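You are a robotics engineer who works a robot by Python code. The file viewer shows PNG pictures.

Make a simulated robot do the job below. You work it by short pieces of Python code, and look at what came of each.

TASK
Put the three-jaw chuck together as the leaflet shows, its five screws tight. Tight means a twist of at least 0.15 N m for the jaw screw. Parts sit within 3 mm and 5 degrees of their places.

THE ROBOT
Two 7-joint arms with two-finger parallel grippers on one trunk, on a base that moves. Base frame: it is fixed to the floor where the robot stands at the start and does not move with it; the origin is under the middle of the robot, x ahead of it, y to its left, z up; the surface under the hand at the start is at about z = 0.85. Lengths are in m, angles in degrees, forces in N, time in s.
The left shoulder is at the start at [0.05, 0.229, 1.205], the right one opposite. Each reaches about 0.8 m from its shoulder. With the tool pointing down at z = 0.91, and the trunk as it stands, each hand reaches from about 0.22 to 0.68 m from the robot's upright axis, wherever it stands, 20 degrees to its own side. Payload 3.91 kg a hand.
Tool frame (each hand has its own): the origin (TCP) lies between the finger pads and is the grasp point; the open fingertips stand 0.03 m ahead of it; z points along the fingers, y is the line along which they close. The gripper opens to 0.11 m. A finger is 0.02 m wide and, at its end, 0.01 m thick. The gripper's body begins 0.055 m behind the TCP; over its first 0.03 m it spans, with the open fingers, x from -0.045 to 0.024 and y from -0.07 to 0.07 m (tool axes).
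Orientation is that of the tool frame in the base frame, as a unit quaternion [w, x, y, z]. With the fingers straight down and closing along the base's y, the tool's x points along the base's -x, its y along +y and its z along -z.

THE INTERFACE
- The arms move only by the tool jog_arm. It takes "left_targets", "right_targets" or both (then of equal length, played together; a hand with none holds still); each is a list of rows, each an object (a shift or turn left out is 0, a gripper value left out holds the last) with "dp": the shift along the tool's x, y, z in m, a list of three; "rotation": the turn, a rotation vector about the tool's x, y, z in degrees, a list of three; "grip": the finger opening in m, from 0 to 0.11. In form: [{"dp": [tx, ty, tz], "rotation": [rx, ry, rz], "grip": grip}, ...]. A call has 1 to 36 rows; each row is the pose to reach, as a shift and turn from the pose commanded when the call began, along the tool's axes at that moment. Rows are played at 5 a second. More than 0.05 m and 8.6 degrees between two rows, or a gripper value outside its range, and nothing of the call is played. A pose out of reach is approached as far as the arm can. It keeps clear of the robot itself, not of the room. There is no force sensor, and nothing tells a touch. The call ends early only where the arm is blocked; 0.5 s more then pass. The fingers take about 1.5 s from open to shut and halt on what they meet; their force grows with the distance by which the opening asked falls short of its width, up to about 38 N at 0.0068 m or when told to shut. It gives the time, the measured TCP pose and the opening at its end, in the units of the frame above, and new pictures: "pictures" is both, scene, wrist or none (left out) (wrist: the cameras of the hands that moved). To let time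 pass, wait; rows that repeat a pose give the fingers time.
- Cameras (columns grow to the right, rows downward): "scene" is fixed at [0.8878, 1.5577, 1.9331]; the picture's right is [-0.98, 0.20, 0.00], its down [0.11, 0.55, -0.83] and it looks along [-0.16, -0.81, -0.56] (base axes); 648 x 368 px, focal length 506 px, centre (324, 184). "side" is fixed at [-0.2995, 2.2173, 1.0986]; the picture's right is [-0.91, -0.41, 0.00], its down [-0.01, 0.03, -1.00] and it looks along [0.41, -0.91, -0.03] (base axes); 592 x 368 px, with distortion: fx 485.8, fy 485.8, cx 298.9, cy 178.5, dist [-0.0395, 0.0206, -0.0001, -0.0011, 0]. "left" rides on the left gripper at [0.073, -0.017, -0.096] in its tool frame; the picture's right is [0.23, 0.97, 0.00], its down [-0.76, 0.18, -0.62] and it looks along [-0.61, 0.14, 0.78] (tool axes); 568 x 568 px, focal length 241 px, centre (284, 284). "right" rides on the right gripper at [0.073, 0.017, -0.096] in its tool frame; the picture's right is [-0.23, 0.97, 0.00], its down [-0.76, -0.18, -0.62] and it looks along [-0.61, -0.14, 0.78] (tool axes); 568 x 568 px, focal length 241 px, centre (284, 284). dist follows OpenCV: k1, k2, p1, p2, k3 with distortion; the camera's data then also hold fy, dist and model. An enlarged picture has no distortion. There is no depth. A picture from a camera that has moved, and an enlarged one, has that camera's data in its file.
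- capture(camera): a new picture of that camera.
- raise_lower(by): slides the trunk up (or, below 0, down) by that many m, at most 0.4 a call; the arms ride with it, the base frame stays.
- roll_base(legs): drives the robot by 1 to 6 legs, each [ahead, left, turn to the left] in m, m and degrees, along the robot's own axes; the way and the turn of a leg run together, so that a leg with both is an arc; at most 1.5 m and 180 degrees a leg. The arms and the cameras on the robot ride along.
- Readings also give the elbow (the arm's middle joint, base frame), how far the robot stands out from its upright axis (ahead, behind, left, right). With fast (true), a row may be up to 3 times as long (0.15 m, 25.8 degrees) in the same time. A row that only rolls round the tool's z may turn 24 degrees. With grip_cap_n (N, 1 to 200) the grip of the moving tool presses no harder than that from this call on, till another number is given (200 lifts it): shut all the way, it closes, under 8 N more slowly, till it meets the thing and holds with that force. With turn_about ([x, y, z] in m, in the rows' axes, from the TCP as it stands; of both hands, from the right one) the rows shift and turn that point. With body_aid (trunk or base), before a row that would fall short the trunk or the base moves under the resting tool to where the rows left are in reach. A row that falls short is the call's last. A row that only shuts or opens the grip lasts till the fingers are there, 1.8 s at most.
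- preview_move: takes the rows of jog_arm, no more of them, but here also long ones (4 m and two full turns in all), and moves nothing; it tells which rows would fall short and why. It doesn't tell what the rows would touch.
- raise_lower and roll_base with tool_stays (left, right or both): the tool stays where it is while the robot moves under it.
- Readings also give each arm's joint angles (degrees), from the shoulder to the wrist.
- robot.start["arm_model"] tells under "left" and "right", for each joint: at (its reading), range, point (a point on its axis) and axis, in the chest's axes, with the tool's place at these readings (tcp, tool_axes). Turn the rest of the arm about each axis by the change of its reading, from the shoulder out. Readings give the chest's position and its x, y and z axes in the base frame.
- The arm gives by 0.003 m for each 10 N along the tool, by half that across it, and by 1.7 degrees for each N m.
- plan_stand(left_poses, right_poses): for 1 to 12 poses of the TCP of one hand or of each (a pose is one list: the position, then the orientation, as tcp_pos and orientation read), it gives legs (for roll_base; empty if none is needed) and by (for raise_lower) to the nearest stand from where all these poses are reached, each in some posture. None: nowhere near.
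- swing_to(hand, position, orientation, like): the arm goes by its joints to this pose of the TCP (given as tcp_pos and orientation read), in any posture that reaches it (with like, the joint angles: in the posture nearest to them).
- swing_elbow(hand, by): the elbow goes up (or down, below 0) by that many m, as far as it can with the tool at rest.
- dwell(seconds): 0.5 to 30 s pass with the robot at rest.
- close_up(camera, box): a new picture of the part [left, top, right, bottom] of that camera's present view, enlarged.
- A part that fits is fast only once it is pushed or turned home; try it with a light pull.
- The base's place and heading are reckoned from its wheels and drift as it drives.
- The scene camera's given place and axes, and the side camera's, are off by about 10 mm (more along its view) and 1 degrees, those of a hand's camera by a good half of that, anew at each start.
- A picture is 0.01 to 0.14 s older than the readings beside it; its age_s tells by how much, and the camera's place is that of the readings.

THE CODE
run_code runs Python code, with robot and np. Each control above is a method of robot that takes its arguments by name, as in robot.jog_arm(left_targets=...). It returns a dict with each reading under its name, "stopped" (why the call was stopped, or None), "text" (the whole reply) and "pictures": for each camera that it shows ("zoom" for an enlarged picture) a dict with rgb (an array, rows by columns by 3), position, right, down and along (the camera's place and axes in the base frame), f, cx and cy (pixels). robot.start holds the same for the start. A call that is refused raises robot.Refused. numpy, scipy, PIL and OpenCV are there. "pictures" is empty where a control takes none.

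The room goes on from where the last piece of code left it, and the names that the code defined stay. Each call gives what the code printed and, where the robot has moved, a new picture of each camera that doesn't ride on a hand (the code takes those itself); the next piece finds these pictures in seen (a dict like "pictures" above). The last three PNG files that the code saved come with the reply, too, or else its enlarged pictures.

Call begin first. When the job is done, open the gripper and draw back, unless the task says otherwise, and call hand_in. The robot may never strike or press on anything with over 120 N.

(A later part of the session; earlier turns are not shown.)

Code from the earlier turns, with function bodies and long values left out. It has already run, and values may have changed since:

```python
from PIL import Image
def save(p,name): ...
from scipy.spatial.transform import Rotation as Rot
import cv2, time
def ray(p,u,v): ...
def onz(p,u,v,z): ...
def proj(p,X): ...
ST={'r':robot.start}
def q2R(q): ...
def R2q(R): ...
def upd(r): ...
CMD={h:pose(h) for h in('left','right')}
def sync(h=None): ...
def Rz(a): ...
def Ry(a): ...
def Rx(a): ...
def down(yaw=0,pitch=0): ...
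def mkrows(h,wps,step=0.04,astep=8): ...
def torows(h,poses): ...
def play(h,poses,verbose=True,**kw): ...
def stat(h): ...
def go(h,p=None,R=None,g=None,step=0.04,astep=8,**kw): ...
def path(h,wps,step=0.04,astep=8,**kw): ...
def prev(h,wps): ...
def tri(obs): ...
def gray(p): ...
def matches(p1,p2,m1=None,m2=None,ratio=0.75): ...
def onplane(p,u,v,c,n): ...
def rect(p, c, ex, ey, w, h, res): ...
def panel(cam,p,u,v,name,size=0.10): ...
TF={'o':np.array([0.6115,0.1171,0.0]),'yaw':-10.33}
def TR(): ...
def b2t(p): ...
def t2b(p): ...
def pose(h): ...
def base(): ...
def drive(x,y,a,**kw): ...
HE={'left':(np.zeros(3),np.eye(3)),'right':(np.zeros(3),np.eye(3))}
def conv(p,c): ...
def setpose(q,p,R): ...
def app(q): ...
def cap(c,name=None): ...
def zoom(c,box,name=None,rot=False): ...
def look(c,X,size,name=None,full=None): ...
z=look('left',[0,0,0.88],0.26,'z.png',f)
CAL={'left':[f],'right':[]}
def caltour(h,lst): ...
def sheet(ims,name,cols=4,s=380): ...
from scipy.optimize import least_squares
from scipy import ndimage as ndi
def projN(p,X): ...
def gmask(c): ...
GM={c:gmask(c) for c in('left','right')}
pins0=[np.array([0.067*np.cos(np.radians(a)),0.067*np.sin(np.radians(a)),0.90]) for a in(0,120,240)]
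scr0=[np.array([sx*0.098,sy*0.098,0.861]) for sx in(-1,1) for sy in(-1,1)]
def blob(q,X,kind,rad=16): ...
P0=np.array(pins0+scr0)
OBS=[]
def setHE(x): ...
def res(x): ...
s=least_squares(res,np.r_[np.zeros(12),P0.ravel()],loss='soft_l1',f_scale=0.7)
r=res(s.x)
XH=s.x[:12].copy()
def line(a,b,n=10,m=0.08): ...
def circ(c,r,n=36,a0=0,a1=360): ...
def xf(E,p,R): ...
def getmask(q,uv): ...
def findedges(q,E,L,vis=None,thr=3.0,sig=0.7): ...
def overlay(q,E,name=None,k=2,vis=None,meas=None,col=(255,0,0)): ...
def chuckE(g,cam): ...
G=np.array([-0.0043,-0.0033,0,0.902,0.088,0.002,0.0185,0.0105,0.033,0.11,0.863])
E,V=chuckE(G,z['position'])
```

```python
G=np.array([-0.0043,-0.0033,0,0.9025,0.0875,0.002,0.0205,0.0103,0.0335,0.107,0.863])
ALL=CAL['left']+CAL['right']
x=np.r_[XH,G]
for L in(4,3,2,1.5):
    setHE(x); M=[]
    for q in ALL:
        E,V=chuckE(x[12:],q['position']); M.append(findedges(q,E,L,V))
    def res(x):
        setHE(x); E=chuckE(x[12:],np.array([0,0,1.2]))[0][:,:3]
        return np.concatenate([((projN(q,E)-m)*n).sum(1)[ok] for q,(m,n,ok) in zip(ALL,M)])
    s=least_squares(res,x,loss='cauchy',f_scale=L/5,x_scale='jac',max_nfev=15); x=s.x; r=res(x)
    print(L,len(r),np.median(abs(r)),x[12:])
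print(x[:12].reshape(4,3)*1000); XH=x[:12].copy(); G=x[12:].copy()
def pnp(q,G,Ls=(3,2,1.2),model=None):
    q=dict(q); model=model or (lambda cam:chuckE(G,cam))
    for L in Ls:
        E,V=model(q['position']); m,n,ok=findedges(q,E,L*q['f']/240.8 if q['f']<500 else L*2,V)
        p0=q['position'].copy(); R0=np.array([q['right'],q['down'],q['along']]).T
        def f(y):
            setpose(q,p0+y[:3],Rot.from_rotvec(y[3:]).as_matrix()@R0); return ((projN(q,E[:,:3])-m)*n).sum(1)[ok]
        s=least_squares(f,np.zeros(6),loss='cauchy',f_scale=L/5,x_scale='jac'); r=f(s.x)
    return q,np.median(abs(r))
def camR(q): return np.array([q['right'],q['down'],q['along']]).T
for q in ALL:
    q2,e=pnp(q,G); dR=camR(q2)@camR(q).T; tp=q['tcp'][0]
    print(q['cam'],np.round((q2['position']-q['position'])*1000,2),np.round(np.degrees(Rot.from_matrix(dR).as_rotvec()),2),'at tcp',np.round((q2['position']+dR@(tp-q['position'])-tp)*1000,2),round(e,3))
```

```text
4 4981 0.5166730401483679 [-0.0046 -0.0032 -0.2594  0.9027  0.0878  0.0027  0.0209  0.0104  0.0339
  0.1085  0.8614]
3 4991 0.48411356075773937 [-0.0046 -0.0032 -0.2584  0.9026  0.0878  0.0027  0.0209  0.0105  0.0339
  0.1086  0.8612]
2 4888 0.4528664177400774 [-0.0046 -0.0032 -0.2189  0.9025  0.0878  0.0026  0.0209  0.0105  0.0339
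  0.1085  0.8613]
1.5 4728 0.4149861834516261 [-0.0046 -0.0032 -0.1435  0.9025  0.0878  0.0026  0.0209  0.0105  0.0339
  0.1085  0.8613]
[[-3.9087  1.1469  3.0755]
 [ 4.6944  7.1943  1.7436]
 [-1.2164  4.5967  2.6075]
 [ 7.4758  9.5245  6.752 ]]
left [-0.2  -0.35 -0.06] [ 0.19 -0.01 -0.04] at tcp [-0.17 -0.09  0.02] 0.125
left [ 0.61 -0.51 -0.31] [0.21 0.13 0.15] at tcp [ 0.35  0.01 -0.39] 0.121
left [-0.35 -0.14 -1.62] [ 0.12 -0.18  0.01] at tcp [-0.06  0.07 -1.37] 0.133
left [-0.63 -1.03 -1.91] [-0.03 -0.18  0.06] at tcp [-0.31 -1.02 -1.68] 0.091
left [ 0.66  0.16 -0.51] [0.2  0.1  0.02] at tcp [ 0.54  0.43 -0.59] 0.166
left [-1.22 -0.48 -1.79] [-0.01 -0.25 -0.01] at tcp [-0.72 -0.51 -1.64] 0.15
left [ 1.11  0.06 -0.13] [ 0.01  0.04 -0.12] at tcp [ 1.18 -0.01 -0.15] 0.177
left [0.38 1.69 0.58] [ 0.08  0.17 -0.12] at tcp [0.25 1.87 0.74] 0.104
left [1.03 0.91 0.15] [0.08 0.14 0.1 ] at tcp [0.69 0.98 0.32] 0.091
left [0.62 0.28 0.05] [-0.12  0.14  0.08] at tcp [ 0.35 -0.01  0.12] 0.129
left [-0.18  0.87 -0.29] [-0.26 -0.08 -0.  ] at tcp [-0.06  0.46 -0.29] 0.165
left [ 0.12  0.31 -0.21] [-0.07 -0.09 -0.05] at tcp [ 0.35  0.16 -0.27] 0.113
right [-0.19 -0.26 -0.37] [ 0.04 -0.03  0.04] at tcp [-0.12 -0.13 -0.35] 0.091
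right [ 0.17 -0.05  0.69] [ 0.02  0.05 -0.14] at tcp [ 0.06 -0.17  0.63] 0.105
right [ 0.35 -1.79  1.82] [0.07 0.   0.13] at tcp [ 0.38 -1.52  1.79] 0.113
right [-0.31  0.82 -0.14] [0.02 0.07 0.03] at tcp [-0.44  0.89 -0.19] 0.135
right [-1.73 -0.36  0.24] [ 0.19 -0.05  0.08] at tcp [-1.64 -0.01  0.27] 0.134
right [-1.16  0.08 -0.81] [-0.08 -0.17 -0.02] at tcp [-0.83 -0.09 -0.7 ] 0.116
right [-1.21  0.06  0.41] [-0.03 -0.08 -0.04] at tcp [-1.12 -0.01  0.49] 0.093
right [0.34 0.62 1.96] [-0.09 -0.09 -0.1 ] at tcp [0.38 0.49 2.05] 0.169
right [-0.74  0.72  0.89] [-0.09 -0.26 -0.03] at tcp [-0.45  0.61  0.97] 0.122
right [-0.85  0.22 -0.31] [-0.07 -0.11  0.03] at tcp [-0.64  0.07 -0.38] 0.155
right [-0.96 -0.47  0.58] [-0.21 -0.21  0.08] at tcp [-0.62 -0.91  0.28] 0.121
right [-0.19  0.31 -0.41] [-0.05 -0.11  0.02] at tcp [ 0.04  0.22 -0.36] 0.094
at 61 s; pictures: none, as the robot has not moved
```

```python
from scipy.sparse import lil_matrix
Q=[pnp(q,G)[0] for q in ALL]
for it in range(2):
    M=[findedges(q,*(lambda EV:(EV[0],1.3,EV[1]))(chuckE(G,q['position']))) for q in Q]
    B=[(q['position'].copy(),camR(q).copy()) for q in Q]
    def unpack(x):
        for i,q in enumerate(Q):
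            y=x[11+6*i:17+6*i]; setpose(q,B[i][0]+y[:3],Rot.from_rotvec(y[3:]).as_matrix()@B[i][1])
    def res(x):
        unpack(x); E=chuckE(x[:11],np.array([0,0,1.2]))[0][:,:3]
        r=[((projN(q,E)-m)*n).sum(1)[ok] for q,(m,n,ok) in zip(Q,M)]
        r.append(np.array([(x[0]-G[0])*1e5,(x[1]-G[1])*1e5,(x[2]-G[2])*1e3,(x[3]-G[3])*1e5,(x[4]-G[4])*1e5]))
        return np.concatenate(r)
    ns=[ok.sum() for m,n,ok in M]; Sp=lil_matrix((sum(ns)+5,11+6*len(Q)),dtype=int); Sp[:,:11]=1; k=0
    for i,n in enumerate(ns): Sp[k:k+n,11+6*i:17+6*i]=1; k+=n
    s=least_squares(res,np.r_[G,np.zeros(6*len(Q))],loss='cauchy',f_scale=0.25,x_scale='jac',jac_sparsity=Sp,max_nfev=30,tr_options=dict(atol=1e-10,btol=1e-10,maxiter=2000))
    r=res(s.x); G=s.x[:11].copy(); print(np.median(abs(r)),np.round(G*1000,2))
# fit true camera pose = W * cmd * X, with a scale for the model
def fitcmd(key):
    def res(x,show=False):
        out=[]
        for q in Q:
            i=0 if q['cam']=='left' else 1; y=x[1+12*i:13+12*i]
            p,R=q[key] if key!='cam' else (q['pn'],q['Rn'])
            RW=Rot.from_rotvec(y[3:6]).as_matrix(); c0=np.array([0,0,0.9])
            pw=RW@(p-c0)+c0+y[:3]; Rw=RW@R
            pc=pw+Rw@y[6:9]; Rc=Rw@Rot.from_rotvec(y[9:12]).as_matrix()
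            dR=Rot.from_matrix(camR(q)@Rc.T); pt=(q['position']-c0)*(1+x[0])+c0
            lever=q['tcp'][0]-q['position']
            e=np.r_[(pt-pc+dR.apply(lever)-lever)*1000,np.degrees(dR.as_rotvec())*4]
            if show: print(q['cam'],np.round(e[:3],2),np.round(e[3:]/4,2))
            out.append(e)
        return np.concatenate(out)
    x0=np.zeros(25)
    if key!='cam':
        for i,c in enumerate(('left','right')):
            q=CAL[c][0]; p,R=q['tcp']; x0[7+12*i:10+12*i]=R.T@(q['position']-p); x0[10+12*i:13+12*i]=Rot.from_matrix(R.T@camR(q)).as_rotvec()
    s=least_squares(res,x0); r=res(s.x,key=='cmd').reshape(-1,6); print(key,'rms',r[:,:3].std(0),r[:,3:].std(0)/4,'scale',s.x[0]); print(s.x[1:].reshape(-1,3)*1000); return s.x
XC=fitcmd('cmd');XT=fitcmd('tcp');XK=fitcmd('cam')
```

```text
0.12167378209631595 [  -4.56   -3.17 -143.55  902.49   87.81    2.66   20.88   10.49   33.91
  108.38  861.35]
0.12163288554325447 [  -4.56   -3.17 -143.55  902.49   87.81    2.66   20.88   10.49   33.91
  108.37  861.38]
left [ 0.26 -0.56 -2.01] [ 0.06 -0.23 -0.04]
left [-0.96 -1.5  -0.64] [0.03 0.25 0.  ]
left [-0.86 -0.19 -0.02] [-0.07 -0.14  0.01]
left [-0.41 -0.04 -0.5 ] [ 0.06  0.07 -0.38]
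left [ 0.69  1.16 -0.21] [0.04 0.28 0.05]
left [-0.12  0.15  0.06] [-0.01  0.15  0.06]
left [0.12 1.27 0.83] [-0.02 -0.29  0.08]
left [-0.1   0.33  0.97] [-0.13 -0.19  0.13]
left [ 0.59 -0.28  1.78] [ 0.16 -0.    0.19]
left [ 0.9  -0.88 -0.02] [-0.01  0.13  0.11]
left [-0.22 -0.5  -0.19] [-0.17  0.04  0.05]
left [ 0.12  1.07 -0.03] [ 0.04 -0.   -0.24]
right [-0.29 -0.87 -0.59] [-0.07  0.07 -0.05]
right [1.2  0.54 0.6 ] [-0.02  0.31 -0.  ]
right [ 0.92 -1.28  0.06] [ 0.08 -0.09  0.02]
right [0.16 0.26 0.78] [-0.08  0.13  0.2 ]
right [-0.35  0.83 -0.17] [ 0.12  0.07 -0.16]
right [-0.58 -0.63 -0.95] [ 0.21  0.01 -0.05]
right [-0.23  0.69  0.12] [-0.13 -0.25 -0.2 ]
right [0.05 0.4  0.58] [-0.25  0.03 -0.06]
right [-0.23  0.93  0.41] [-0.21 -0.06 -0.12]
right [-0.07 -1.31 -0.05] [0.26 0.   0.09]
right [-0.   -0.38  0.44] [ 0.11 -0.16  0.13]
right [-0.57  0.81 -1.23] [-0.12 -0.06  0.19]
cmd rms [0.5373 0.8125 0.7656] [0.1257 0.1589 0.1414] scale -0.008600885283105935
[[  -2.202    -0.5558    0.6435]
 [  -2.3109   -0.9558    8.3076]
 [  68.6687  -20.7628  -91.279 ]
 [-568.6021 -442.3499 1294.9658]
 [   0.274     1.4492    0.212 ]
 [   0.0821   -0.0442    9.3553]
 [  67.3357   14.7677  -95.8407]
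 [-483.4131 -591.2374 1739.1663]]
tcp rms [0.5353 0.5517 0.3801] [0.0685 0.0927 0.0672] scale -0.002804429225612045
[[  -0.6063    0.1659    1.7679]
 [  -0.4924   -1.4374    9.4897]
 [  68.412   -20.3259  -90.7746]
 [-569.0691 -442.8232 1296.9097]
 [  -0.8058    0.4491    1.431 ]
 [  -0.4463   -0.8115    4.1305]
 [  67.0901   14.946   -95.6812]
 [-482.792  -588.8655 1733.2186]]
cam rms [0.4511 0.6026 0.7794] [0.0527 0.0869 0.0758] scale 0.0008274608434560523
[[-0.004   0.3002  0.9154]
 [-0.5155 -0.6086  6.0148]
 [-4.3389  0.2824  4.1246]
 [ 3.3464  5.4152  7.9883]
 [-0.3646 -0.156  -1.0528]
 [-1.1492 -1.155   5.3946]
 [-1.0159  5.6003  1.3605]
 [ 8.1035  7.4678 11.9033]]
at 61 s; pictures: none, as the robot has not moved
```

```python
NOM={}
for c,sg in(('left',-1),('right',1)):
    ts=[q['tcp'][1].T@(q['pn']-q['tcp'][0]) for q in CAL[c]]; Rs=Rot.from_matrix([q['tcp'][1].T@q['Rn'] for q in CAL[c]]).mean().as_matrix()
    print(np.mean(ts,0)); NOM[c]=(np.array([0.0728,sg*0.0169,-0.0956]),Rs)
c0=np.array([0,0,0.9])
def res(x):
    out=[]
    for q in Q:
        i=0 if q['cam']=='left' else 1; X=x[7+6*i:13+6*i]; tn,Rn=NOM[q['cam']]
        for key,w in(('tcp',1.1),('cam',.9),('cmd',.7)):
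            y=x[19+6*i:25+6*i] if key=='cmd' else x[1:7]
            if key=='cam': R=q['Rn']@Rn.T; p=q['pn']-R@tn
            else: p,R=q[key]
            RW=Rot.from_rotvec(y[3:6]).as_matrix(); pw=RW@(p-c0)+c0+y[:3]; Rw=RW@R
            Rt=camR(q)@(Rn@Rot.from_rotvec(X[3:]).as_matrix()).T; pt=(q['position']-c0)*(1+x[0])+c0-Rt@(tn+X[:3])
            out.append(w*np.r_[(pt-pw)*1000,np.degrees(Rot.from_matrix(Rt@Rw.T).as_rotvec())*(4 if key=='cmd' else 7)])
    out.append([x[0]/0.003*.5, x[4]/0.001*.5, x[5]/0.001*.5])
    return np.concatenate(out)
s=least_squares(res,np.zeros(31)); x=s.x; cov=np.linalg.inv(s.jac.T@s.jac)*np.var(s.fun)
print(x[0]); print(x[1:19].reshape(-1,3)*1000); print(np.sqrt(np.diag(cov))[1:19].reshape(-1,3)*1000)
XE={}
for i,c in enumerate(('left','right')):
    X=x[7+6*i:13+6*i]; tn,Rn=NOM[c]; XE[c]=(tn+X[:3],Rn@Rot.from_rotvec(X[3:]).as_matrix())
    HE[c]=(Rn.T@X[:3],Rot.from_rotvec(X[3:]).as_matrix())
# chuck in the reading frame
RW=Rot.from_rotvec(x[4:7]).as_matrix(); cc=RW.T@((np.array([G[0],G[1],G[3]])-c0)*(1+x[0])-x[1:4])+c0; cyaw=G[2]-np.degrees(x[6]); print(cc,cyaw)
```

```text
[ 0.0726 -0.0168 -0.0953]
[ 0.0724  0.0173 -0.0964]
-0.0014601276170094213
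[[-0.4893  0.2539  0.8397]
 [-0.5951 -0.9777  6.5608]
 [-4.1051 -3.6997  3.558 ]
 [ 3.4754  5.2003  8.4962]
 [-5.3125 -2.0204 -0.5989]
 [ 7.7427  6.7015 12.7773]]
[[0.0942 0.0936 0.4237]
 [0.2256 0.226  1.0532]
 [0.1697 0.1365 0.505 ]
 [0.2954 0.7078 0.856 ]
 [0.1653 0.1323 0.5105]
 [0.2958 0.7073 0.8565]]
[-0.0041 -0.0034  0.9016] -0.5194541226594755
at 61 s; pictures: none, as the robot has not moved
```

```python
def shiftT(dp,dyaw):
    # new bench frame whose origin lies at dp (old frame), turned by dyaw
    TF['o']=t2b(dp); TF['yaw']+=dyaw; R=Rz(-dyaw)
    for h in CMD: CMD[h]=(R@(CMD[h][0]-np.array(dp)),R@CMD[h][1])
shiftT([cc[0],cc[1],cc[2]-0.902],cyaw)
G=np.array([0,0,0,0.902,0.0878,0.0027,0.0209,0.0105,0.0339,0.1084,0.8609])
def toolof(q):
    t,R=XE[q['cam']]; Rt=camR(q)@R.T; return q['position']-Rt@t,Rt
def fuse(q):
    # average the camera's reported pose with the TCP reading
    p1,R1=toolof(q); p2,R2=q['tcp']; p=(p1+p2)/2; R=Rot.from_matrix([R1,R2]).mean().as_matrix(); t,Rc=XE[q['cam']]
    return setpose(q,p+R@t,R@Rc)
_conv=conv
def conv(p,c):
    q=_conv(p,c); return fuse(q) if c in HE else q
path('right',[([0,-0.03,1.12],None),([-0.08,-0.33,1.12],down(0))])
path('left',[([0.0,0.16,1.14],down(0)),([0.15,0.14,0.98],down(0,10))])
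A1=cap('left','l.png'); A1z=look('left',[0.165,0.15,0.86],0.11,'z.png',A1)
```

```text
right t 63.2 p [-0.08   -0.3298  1.1203] err mm [-0.   0.2  0.3] rot [ 0.  -0.1  0.3] g 0.1101 j [91.5, 73.6, -74.1, 117.8, -81.5, 104.9, -134.7]
left t 65.8 p [0.1472 0.1394 0.9791] err mm [-2.8 -0.6 -0.9] rot [-0.1  0.2  0.1] g 0.1099 j [83.7, 23.4, -89.7, 67.3, -101.3, 78.6, -135.2]
at 66 s; pictures: scene, side, l.png, z.png
```

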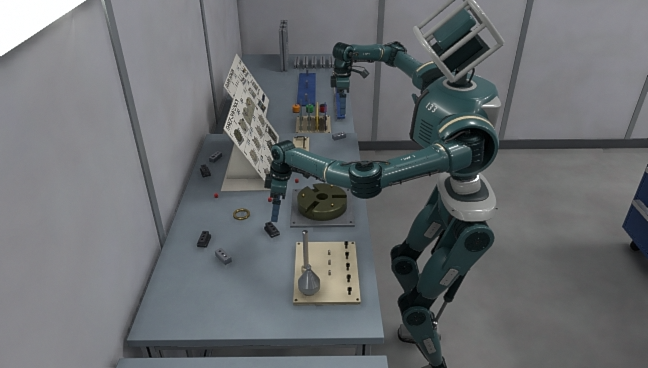

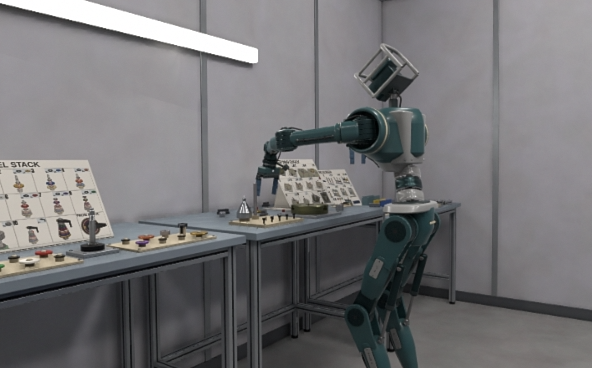

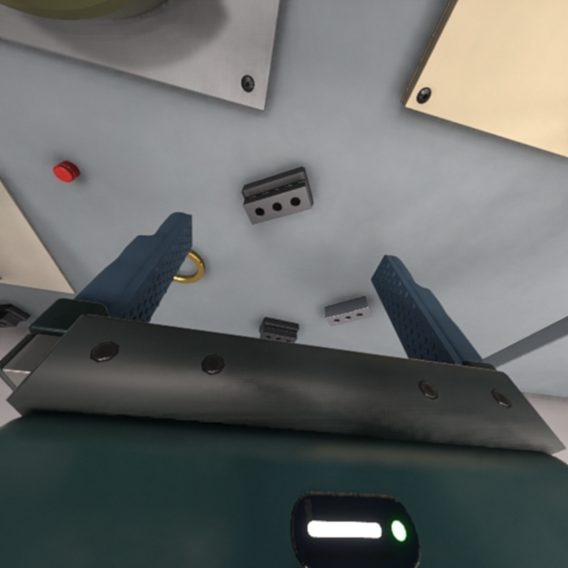

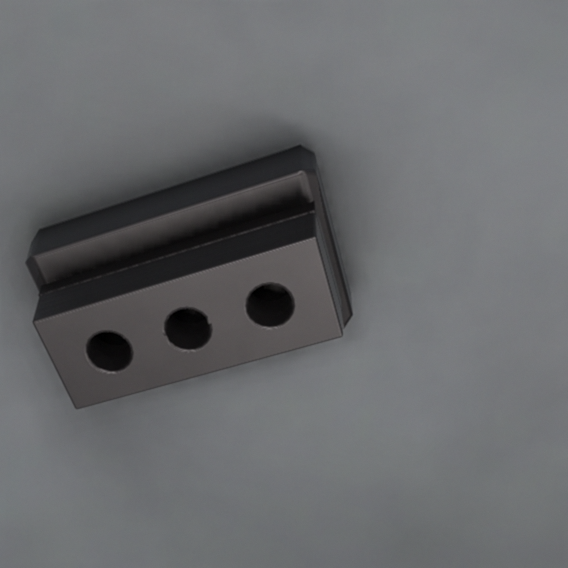

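```python
cs=np.array([onz(A1z,u,v,0.872) for u,v in[(33,320),(316,237),(343,336),(76,409)]]); print(cs,cs.mean(0),np.linalg.norm(cs-np.roll(cs,1,0),axis=1))
d=cs[1]-cs[0]; print(np.degrees(np.arctan2(d[1],d[0])))
go('left',[0.13,0.15,0.96],down(60,0))
A2=cap('left'); A2z=look('left',cs.mean(0),0.11,'z.png',A2)
path('left',[([0.13,0.15,1.1],down(0,10))])
prev('left',[([0.22,0.10,1.15],down(-50,45))])
```

```text
[[0.1769 0.1037 0.872 ]
 [0.1488 0.1507 0.872 ]
 [0.1661 0.1612 0.872 ]
 [0.1945 0.1141 0.872 ]] [0.1716 0.1324 0.872 ] [0.0205 0.0548 0.0202 0.055 ]
120.857782879001
left t 67.9 p [0.1274 0.1488 0.9599] err mm [-2.6 -1.2 -0.1] rot [-0.  -0.2  0. ] g 0.1099 j [80.7, 22.0, -86.9, 61.8, -97.4, 85.6, -80.3]
left t 70.0 p [0.1282 0.1509 1.0999] err mm [-1.8  0.9 -0.1] rot [-0.2 -0.3 -0.2] g 0.1099 j [94.0, 27.7, -84.2, 74.6, -95.8, 91.1, -133.8]
left hand would fall short: row 1 (row 1: joint 7 at its end (1 is at the shoulder); short by 0.035 m and 18.0 degrees; another posture of the arm reaches the last pose; with body_aid the robot looks for a place from which the rows are in reach)
at 70 s; pictures: scene, side, z.png
```

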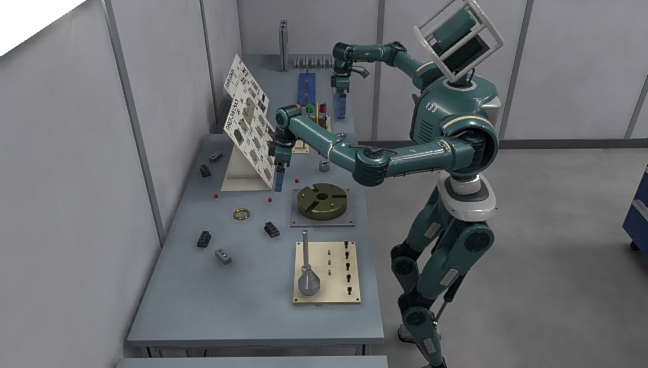

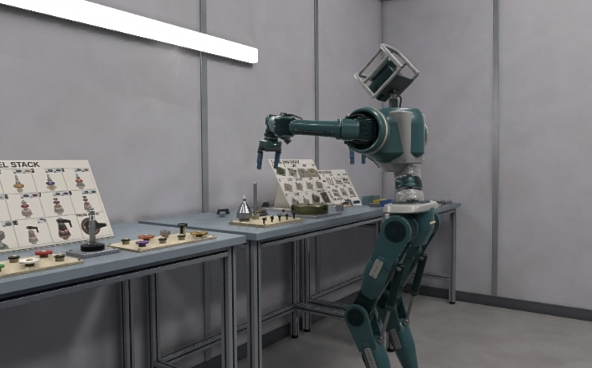

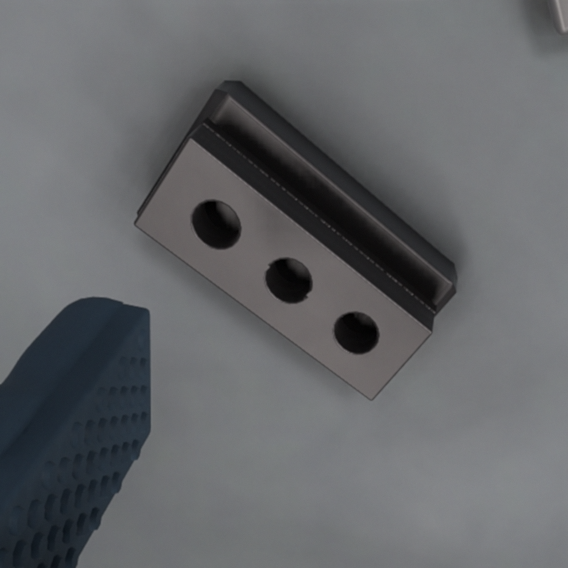

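```python
for n,a,b in[('top1',(33,320),(191,138)),('top2',(316,237),(432,332)),('top3',(343,336),(373,400)),('top4',(76,409),(134,224)),('h1',(109,352),(216,225)),('h2',(188,328),(288,280)),('h3',(270,304),(356,333)),('fl bottom',(39,229),(240,81)),('fl bottom2',(301,145),(455,263)),('fl end top',(26,262),(216,89)),('fl end top2',(316,168),(457,290))]:
    print(n,tri([(A1z,*a),(A2z,*b)]))
R=down(-15,50)
prev('left',[([0.27,0.10,1.12],R)])
go('left',[0.27,0.10,1.12],R)
B1=cap('left','l.png')
```

```text
top1 (array([0.1757, 0.1034, 0.8732]), [2.81, 2.95])
top2 (array([0.1479, 0.15  , 0.8729]), [4.09, 3.49])
top3 (array([0.1647, 0.1603, 0.8734]), [3.92, 3.44])
top4 (array([0.1933, 0.1137, 0.873 ]), [3.16, 3.36])
h1 (array([0.1787, 0.1182, 0.8735]), [3.27, 3.31])
h2 (array([0.1709, 0.132 , 0.8722]), [3.15, 3.01])
h3 (array([0.1624, 0.1457, 0.8725]), [2.68, 2.41])
fl bottom (array([0.1707, 0.1005, 0.8484]), [3.0, 3.04])
fl bottom2 (array([0.1427, 0.1463, 0.8487]), [4.26, 3.56])
fl end top (array([0.1728, 0.0994, 0.8581]), [3.79, 3.93])
fl end top2 (array([0.1428, 0.149 , 0.857 ]), [3.79, 3.16])
every row is in reach
left t 71.6 p [0.267  0.1009 1.1209] err mm [-3.   0.9  0.9] rot [ 0.   0.1 -0.2] g 0.1099 j [89.4, 21.4, -84.4, 63.6, -119.2, 51.0, -144.7]
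at 72 s; pictures: scene, side, l.png
```

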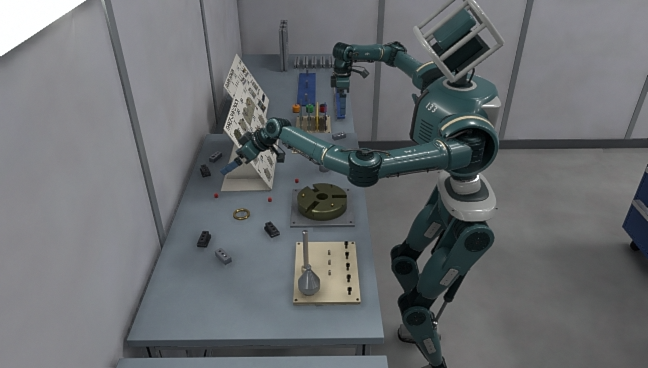

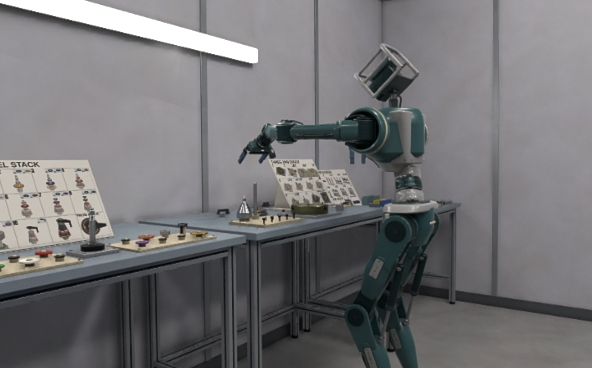

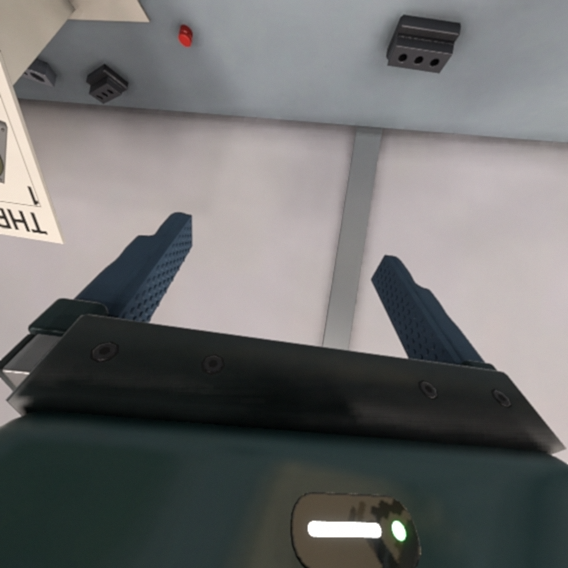

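```python
def ori(az,tilt,roll): return down(az,tilt)@Rz(roll)
wp=[([0.27,0.12,1.14],ori(-15,55,-80)),([0.30,0.09,1.14],ori(-35,70,-170))]
prev('left',wp)
path('left',wp)
B2=cap('left','l.png')
```

```text
every row is in reach
left t 76.4 p [0.2972 0.0896 1.1407] err mm [-2.8 -0.4  0.7] rot [-0.2 -0.3 -0.1] g 0.1099 j [69.5, 16.5, -45.8, 55.6, -113.6, 37.8, -25.8]
at 76 s; pictures: scene, side, l.png
```

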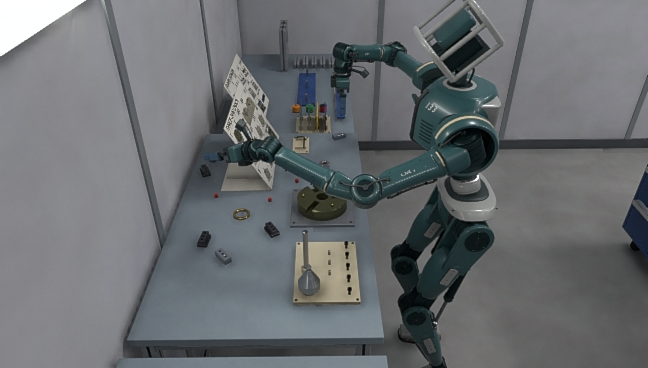

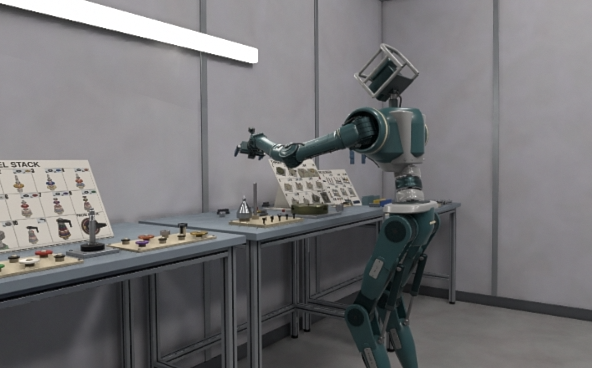

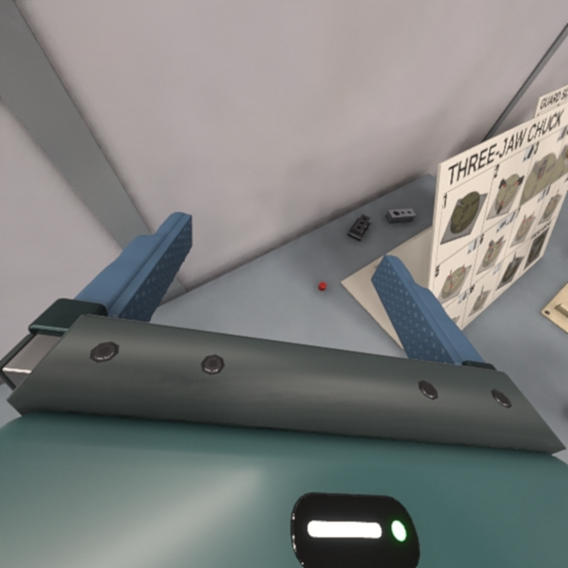

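```python
print('leaf top-left',tri([(B1,63,243),(B2,439,162)]))
print('leaf base back',tri([(B1,150,22),(B2,341,282)]))
print('cap',tri([(B1,186,37),(B2,323,286)]))
print('slide',onz(B2,360,224,0.873),onz(B1,104,91,0.873),'jaw',onz(B2,402,212,0.87))
print('wall',onz(B2,200,284,0.85),onz(B2,421,174,0.85),onz(B1,300,121,0.85),onz(B1,560,141,0.85))
print('leaf bottom', onz(B2,462,330,0.85),onz(B2,540,261,0.85))
print('slide2',onz(B1,418,59,0.873))
B2z=zoom('left',[310,170,450,310],'z.png')
zoom('scene',[190,100,290,205],'z2.png'); zoom('side',[230,140,340,230],'z3.png')
```

```text
leaf top-left (array([ 0.3433, -0.1171,  1.1142]), [0.24, 0.24])
leaf base back (array([ 0.3819, -0.114 ,  0.8537]), [0.78, 0.44])
cap (array([ 0.3922, -0.0761,  0.8581]), [0.95, 0.57])
slide [ 0.4651 -0.2385  0.873 ] [ 0.4595 -0.2399  0.873 ] jaw [ 0.4432 -0.3537  0.87  ]
wall [0.5242 0.1105 0.85  ] [ 0.5302 -0.5506  0.85  ] [0.5187 0.049  0.85  ] [0.5167 0.4194 0.85  ]
leaf bottom [ 0.1892 -0.2326  0.85  ] [ 0.1862 -0.5236  0.85  ]
slide2 [0.3903 0.1778 0.873 ]
at 76 s; pictures: z.png, z2.png, z3.png
```

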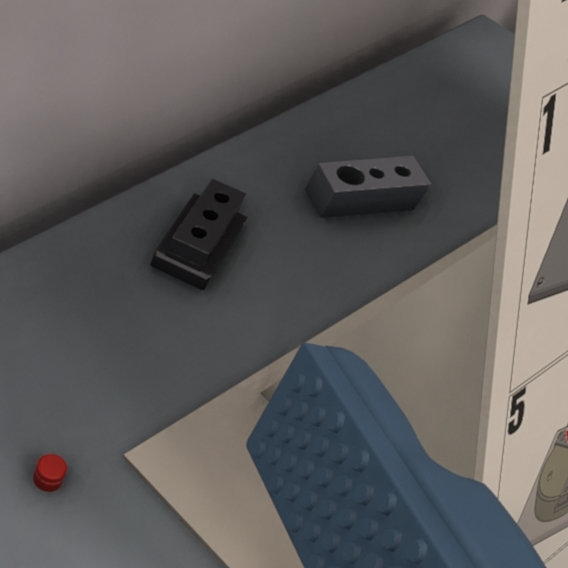

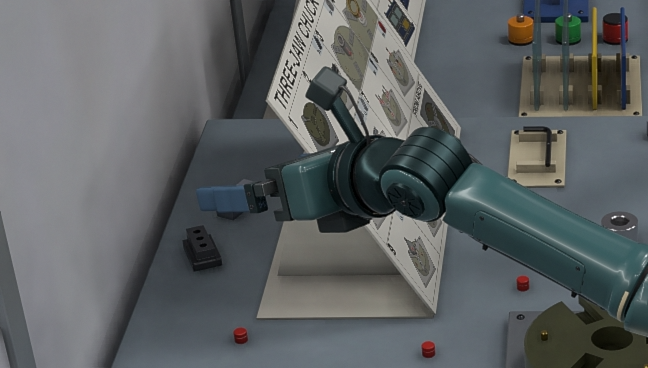

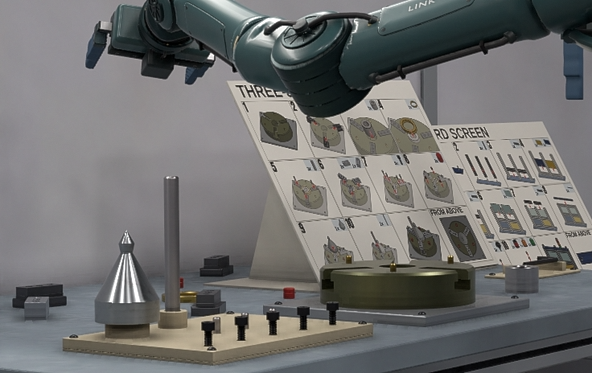

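```python
AM=robot.start['arm_model']
def fkc(h,j):
    m=AM[h]; P=np.array(m['point']);A=np.array(m['axis']); R=np.eye(3); t=np.zeros(3); pts=[]
    for i in range(7):
        pts.append(R@P[i]+t)
        Ri=Rot.from_rotvec(A[i]/np.linalg.norm(A[i])*np.radians(j[i]-m['at'][i])).as_matrix()
        t=R@(P[i]-Ri@P[i])+t; R=R@Ri
    return np.array(pts),R@np.array(m['tcp'])+t,R@np.array(m['tool_axes']).T
def chest():
    r=ST['r']; return b2t(r['chest position']),TR().T@np.array(r['chest axes']).T
def fk(h,j=None,ch=None):
    j=ST['r'][h+'_joint angles'] if j is None else j; c,Rc=ch or chest()
    pts,p,R=fkc(h,j); return pts@Rc.T+c,Rc@p+c,Rc@R
print(chest()); print(np.array(ST['r']['chest axes']), base())
c,Rc=chest()
if abs(np.degrees(np.arctan2(Rc[1,0],Rc[0,0]))-base()[2])>3:
    def chest():
        r=ST['r']; return b2t(r['chest position']),TR().T@np.array(r['chest axes'])
print(fk('left')[1],pose('left')[0],fk('left')[0],b2t(ST['r']['left_elbow']))
path('left',[([0.25,0.12,1.16],ori(-15,50,-80)),([0.10,0.18,1.16],ori(0,10,0)),([-0.08,0.22,1.15],down(0))])
print(b2t(ST['r']['left_elbow']))
```

```text
(array([-0.4548, -0.0021,  1.2217]), array([[ 1.    , -0.0029,  0.    ],
       [ 0.0029,  1.    , -0.0001],
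       [ 0.    ,  0.0001,  1.    ]]))
[[ 0.9827 -0.1854  0.    ]
 [ 0.1854  0.9827  0.0001]
 [ 0.     -0.0001  1.    ]] [-0.455   0.0029  0.2495]
[0.298  0.0905 1.1405] [0.2972 0.0896 1.1407] [[-0.4053  0.1626  1.2217]
 [-0.4055  0.227   1.2217]
 [-0.322   0.2537  1.1905]
 [-0.1185  0.3021  1.1292]
 [-0.0255  0.2758  1.145 ]
 [ 0.1515  0.1934  1.2042]
 [ 0.1939  0.1636  1.1858]] [-0.1179  0.3016  1.1295]
left t 82.2 p [-0.0836  0.2189  1.1497] err mm [-3.6 -1.1 -0.3] rot [-0.1 -0.1 -0.2] g 0.1099 j [99.7, 56.0, -77.1, 118.8, -74.8, 105.3, -114.8]
[-0.2228  0.4725  1.2541]
at 82 s; pictures: scene, side
```

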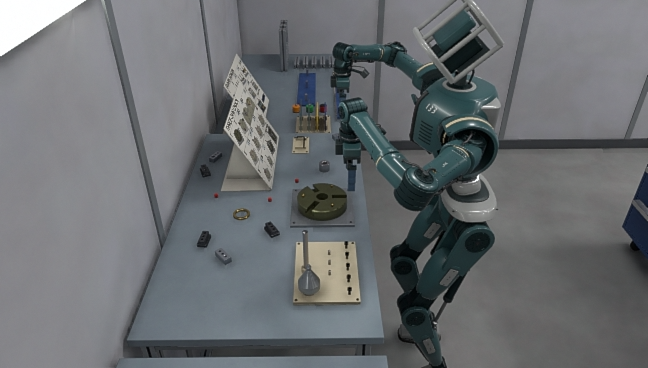

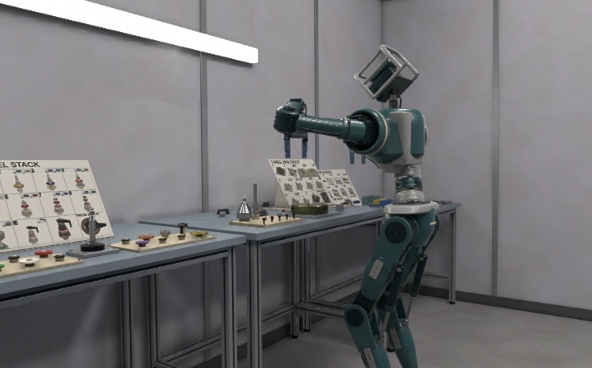

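```python
go('left',[-0.04,0.27,1.08],down(0))
T1=cap('left','l.png'); T1z=look('left',[-0.02,0.32,0.88],0.3,'z.png',T1)
go('left',[-0.04,0.36,1.08],down(-30,10))
T2=cap('left'); T2z=look('left',[-0.02,0.32,0.88],0.3,'z2.png',T2)
```

```text
left t 83.4 p [-0.0431  0.2709  1.0819] err mm [-3.1  0.9  1.9] rot [-0.1 -0.  -0.2] g 0.1099 j [93.3, 61.8, -83.5, 113.2, -84.7, 97.9, -128.4]
left t 84.6 p [-0.041   0.355   1.0795] err mm [-1.  -5.  -0.5] rot [0.  0.8 1.8] g 0.1099 j [90.1, 77.8, -80.3, 113.1, -86.9, 89.6, -172.8]
at 85 s; pictures: scene, side, l.png, z.png, z2.png
```

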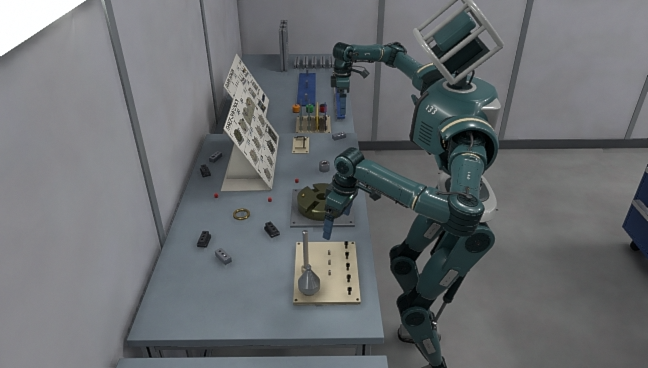

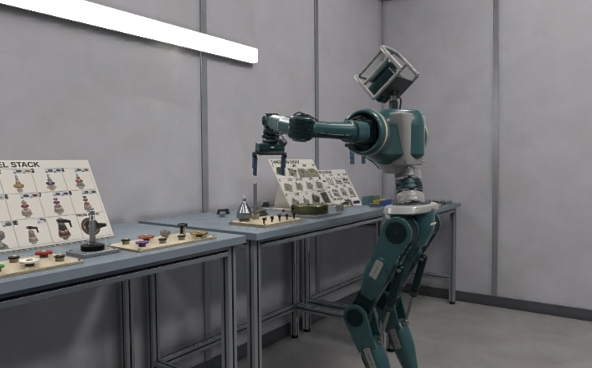

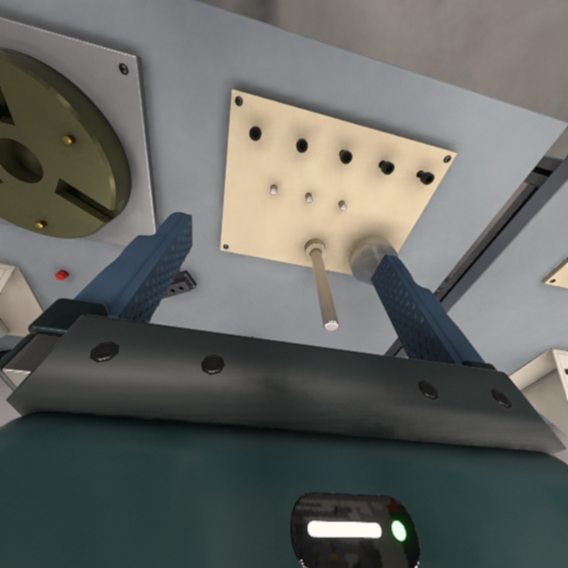

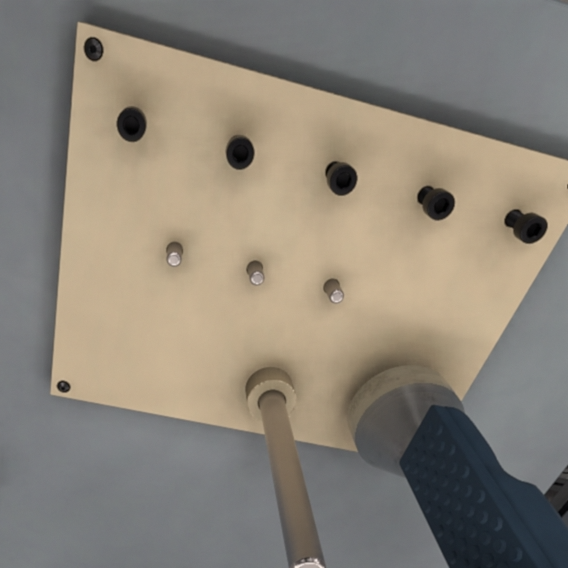

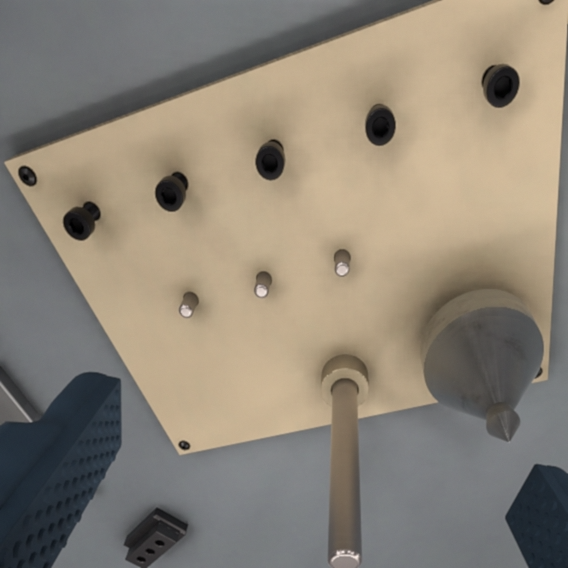

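```python
for n,a,b in[('s1',(131,125),(79,224)),('s2',(240,153),(170,194)),('s3',(343,180),(270,162)),('s4',(439,205),(381,126)),('s5',(531,229),(502,86)),('p1',(174,259),(187,311)),('p2',(257,278),(262,290)),('p3',(337,296),(342,268)),('c1',(78,22),(5,162)),('c2',(51,394),(179,454))]:
    print(n,tri([(T1z,*a),(T2z,*b)]))
print('rod',tri([(T1,331.5,325),(T2z,345,561)]), onz(T2z,345,389,0.875))
_play=play
class Short(Exception): pass
def check(h,poses):
    # preview in pieces is not possible, so thin the rows out to 36
    idx=sorted(set(np.linspace(0,len(poses)-1,min(len(poses),36)).round().astype(int)))
    ps=[poses[i] for i in idx if np.degrees(Rot.from_matrix(CMD[h][1].T@poses[i][1]).magnitude())<175]
    return robot.preview_move(**{h+'_targets':torows(h,[(p,R,None) for p,R,g in ps])})['text']
def play(h,poses,verbose=True,chk=True,**kw):
    if chk and (np.linalg.norm(poses[-1][0]-CMD[h][0])>0.01 or len(poses)>1):
        t=check(h,poses)
        if 'every row' not in t: raise Short(t)
    r=_play(h,poses,verbose,**kw)
    if r['stopped']: raise Short('stopped: '+str(r['stopped']))
    return r
sync('left')
go('left',[-0.10,0.22,1.16],down(0))
go('right',[-0.15,-0.30,1.12],down(0))
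```

```text
s1 (array([-0.0733,  0.2293,  0.877 ]), [0.03, 0.03])
s2 (array([-0.0737,  0.2803,  0.8788]), [0.04, 0.05])
s3 (array([-0.0738,  0.3307,  0.8804]), [0.05, 0.06])
s4 (array([-0.0734,  0.3812,  0.8787]), [0.23, 0.28])
s5 (array([-0.0735,  0.4314,  0.8792]), [0.02, 0.03])
p1 (array([-0.0175,  0.2601,  0.8717]), [0.28, 0.27])
p2 (array([-0.0178,  0.3056,  0.8721]), [0.12, 0.13])
p3 (array([-0.0185,  0.3509,  0.8739]), [0.24, 0.26])
c1 (array([-0.1038,  0.1994,  0.857 ]), [0.68, 0.64])
c2 (array([0.0873, 0.1995, 0.8578]), [0.85, 0.74])
rod (array([0.0516, 0.3358, 1.0131]), [0.22, 0.47]) [0.0519 0.3359 0.875 ]
left t 86.1 p [-0.1007  0.2191  1.159 ] err mm [-0.7 -0.9 -1. ] rot [ 0.4 -0.3  0.2] g 0.1099 j [100.6, 56.8, -74.6, 121.9, -72.1, 107.3, -111.4]
right t 87.0 p [-0.1505 -0.2993  1.1204] err mm [-0.5  0.7  0.4] rot [-0.2 -0.2  0.2] g 0.1101 j [94.4, 78.5, -72.7, 133.3, -74.5, 104.9, -123.0]
at 87 s; pictures: scene, side
```

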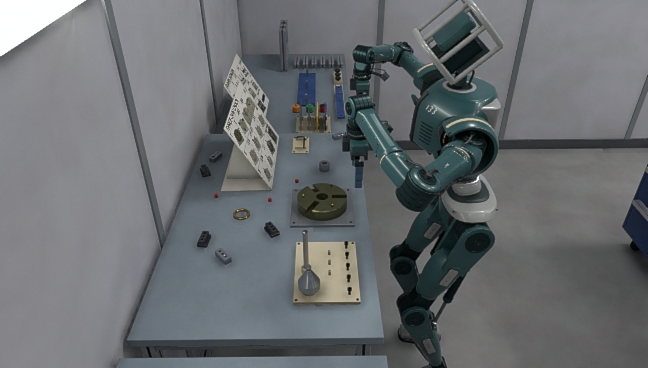

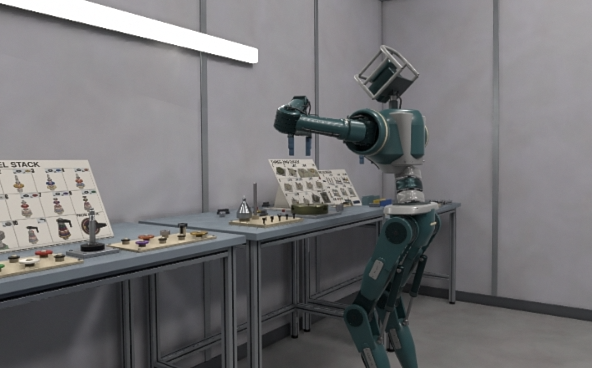

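```python
r=drive(base()[0],base()[1],-70); print(r['stands out'],chest()[0])
Z1=zoom('scene',[330,130,510,290],'z.png'); zoom('side',[330,150,480,300],'z2.png')
```

```text
None [ -0.4576  -0.0018 -70.4505]
[0.399, 0.295, 0.542, 0.593] [-0.4558 -0.0022  1.2155]
at 90 s; pictures: scene, side, z.png, z2.png
```

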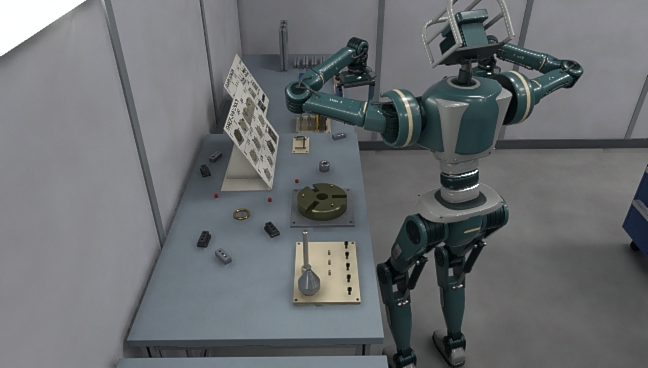

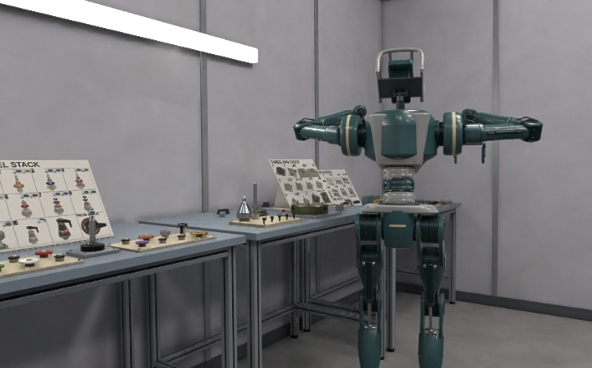

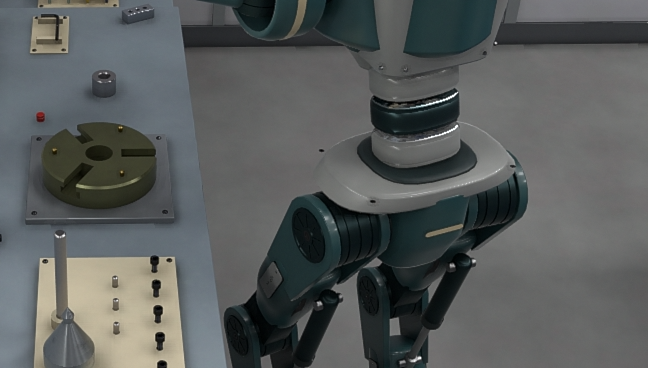

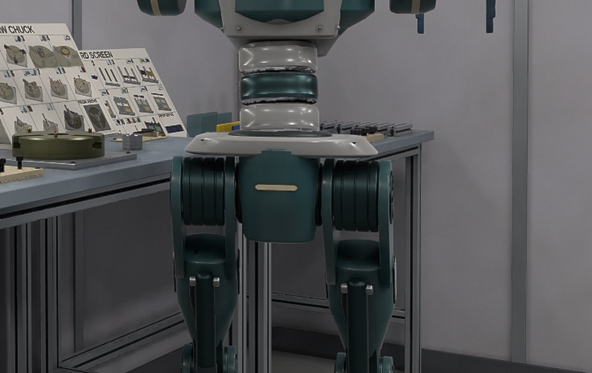

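```python
cs=np.array([onz(B2z,u,v,0.870) for u,v in[(319,163),(420,156),(431,183),(328,190)]]); print(cs,cs.mean(0)); d=cs[1]-cs[0]+cs[2]-cs[3]; print(np.degrees(np.arctan2(d[1],d[0])))
cs=np.array([onz(B2z,u,v,0.873) for u,v in[(212,180),(246,193),(208,253),(173,238)]]); print(cs,cs.mean(0)); d=cs[1]-cs[2]+cs[0]-cs[3]; print(np.degrees(np.arctan2(d[1],d[0])))
print(CMD['left'][0],CMD['right'][0])
def lift(by,**kw):
    r=upd(robot.raise_lower(by=float(by),**kw)); sync(); print(r['stopped'],chest()[0],r['stands out']); return r
go('left',CMD['left'][0]+[0,0,0.07])
lift(-0.18)
zoom('scene',[330,130,510,330],'z.png'); zoom('side',[330,170,480,320],'z2.png')
```

```text
[[ 0.464  -0.3311  0.87  ]
 [ 0.4368 -0.3873  0.87  ]
 [ 0.4185 -0.3744  0.87  ]
 [ 0.446  -0.3186  0.87  ]] [ 0.4413 -0.3528  0.87  ]
-116.00443392913529
[[ 0.4844 -0.2644  0.873 ]
 [ 0.467  -0.2734  0.873 ]
 [ 0.4455 -0.2232  0.873 ]
 [ 0.4633 -0.2148  0.873 ]] [ 0.465  -0.2439  0.873 ]
-66.85591713722476
[-0.1261 -0.2606  1.1592] [-0.6316 -0.391   1.1207]
left t 91.3 p [-0.1268 -0.2594  1.2295] err mm [-0.7  1.2  0.3] rot [-0.   0.2  0.1] g 0.1099 j [117.4, 54.1, -82.1, 114.2, -61.9, 109.9, -113.8]
None [-0.4547 -0.0026  1.0372] [0.398, 0.295, 0.532, 0.593]
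at 94 s; pictures: scene, side, z.png, z2.png
```

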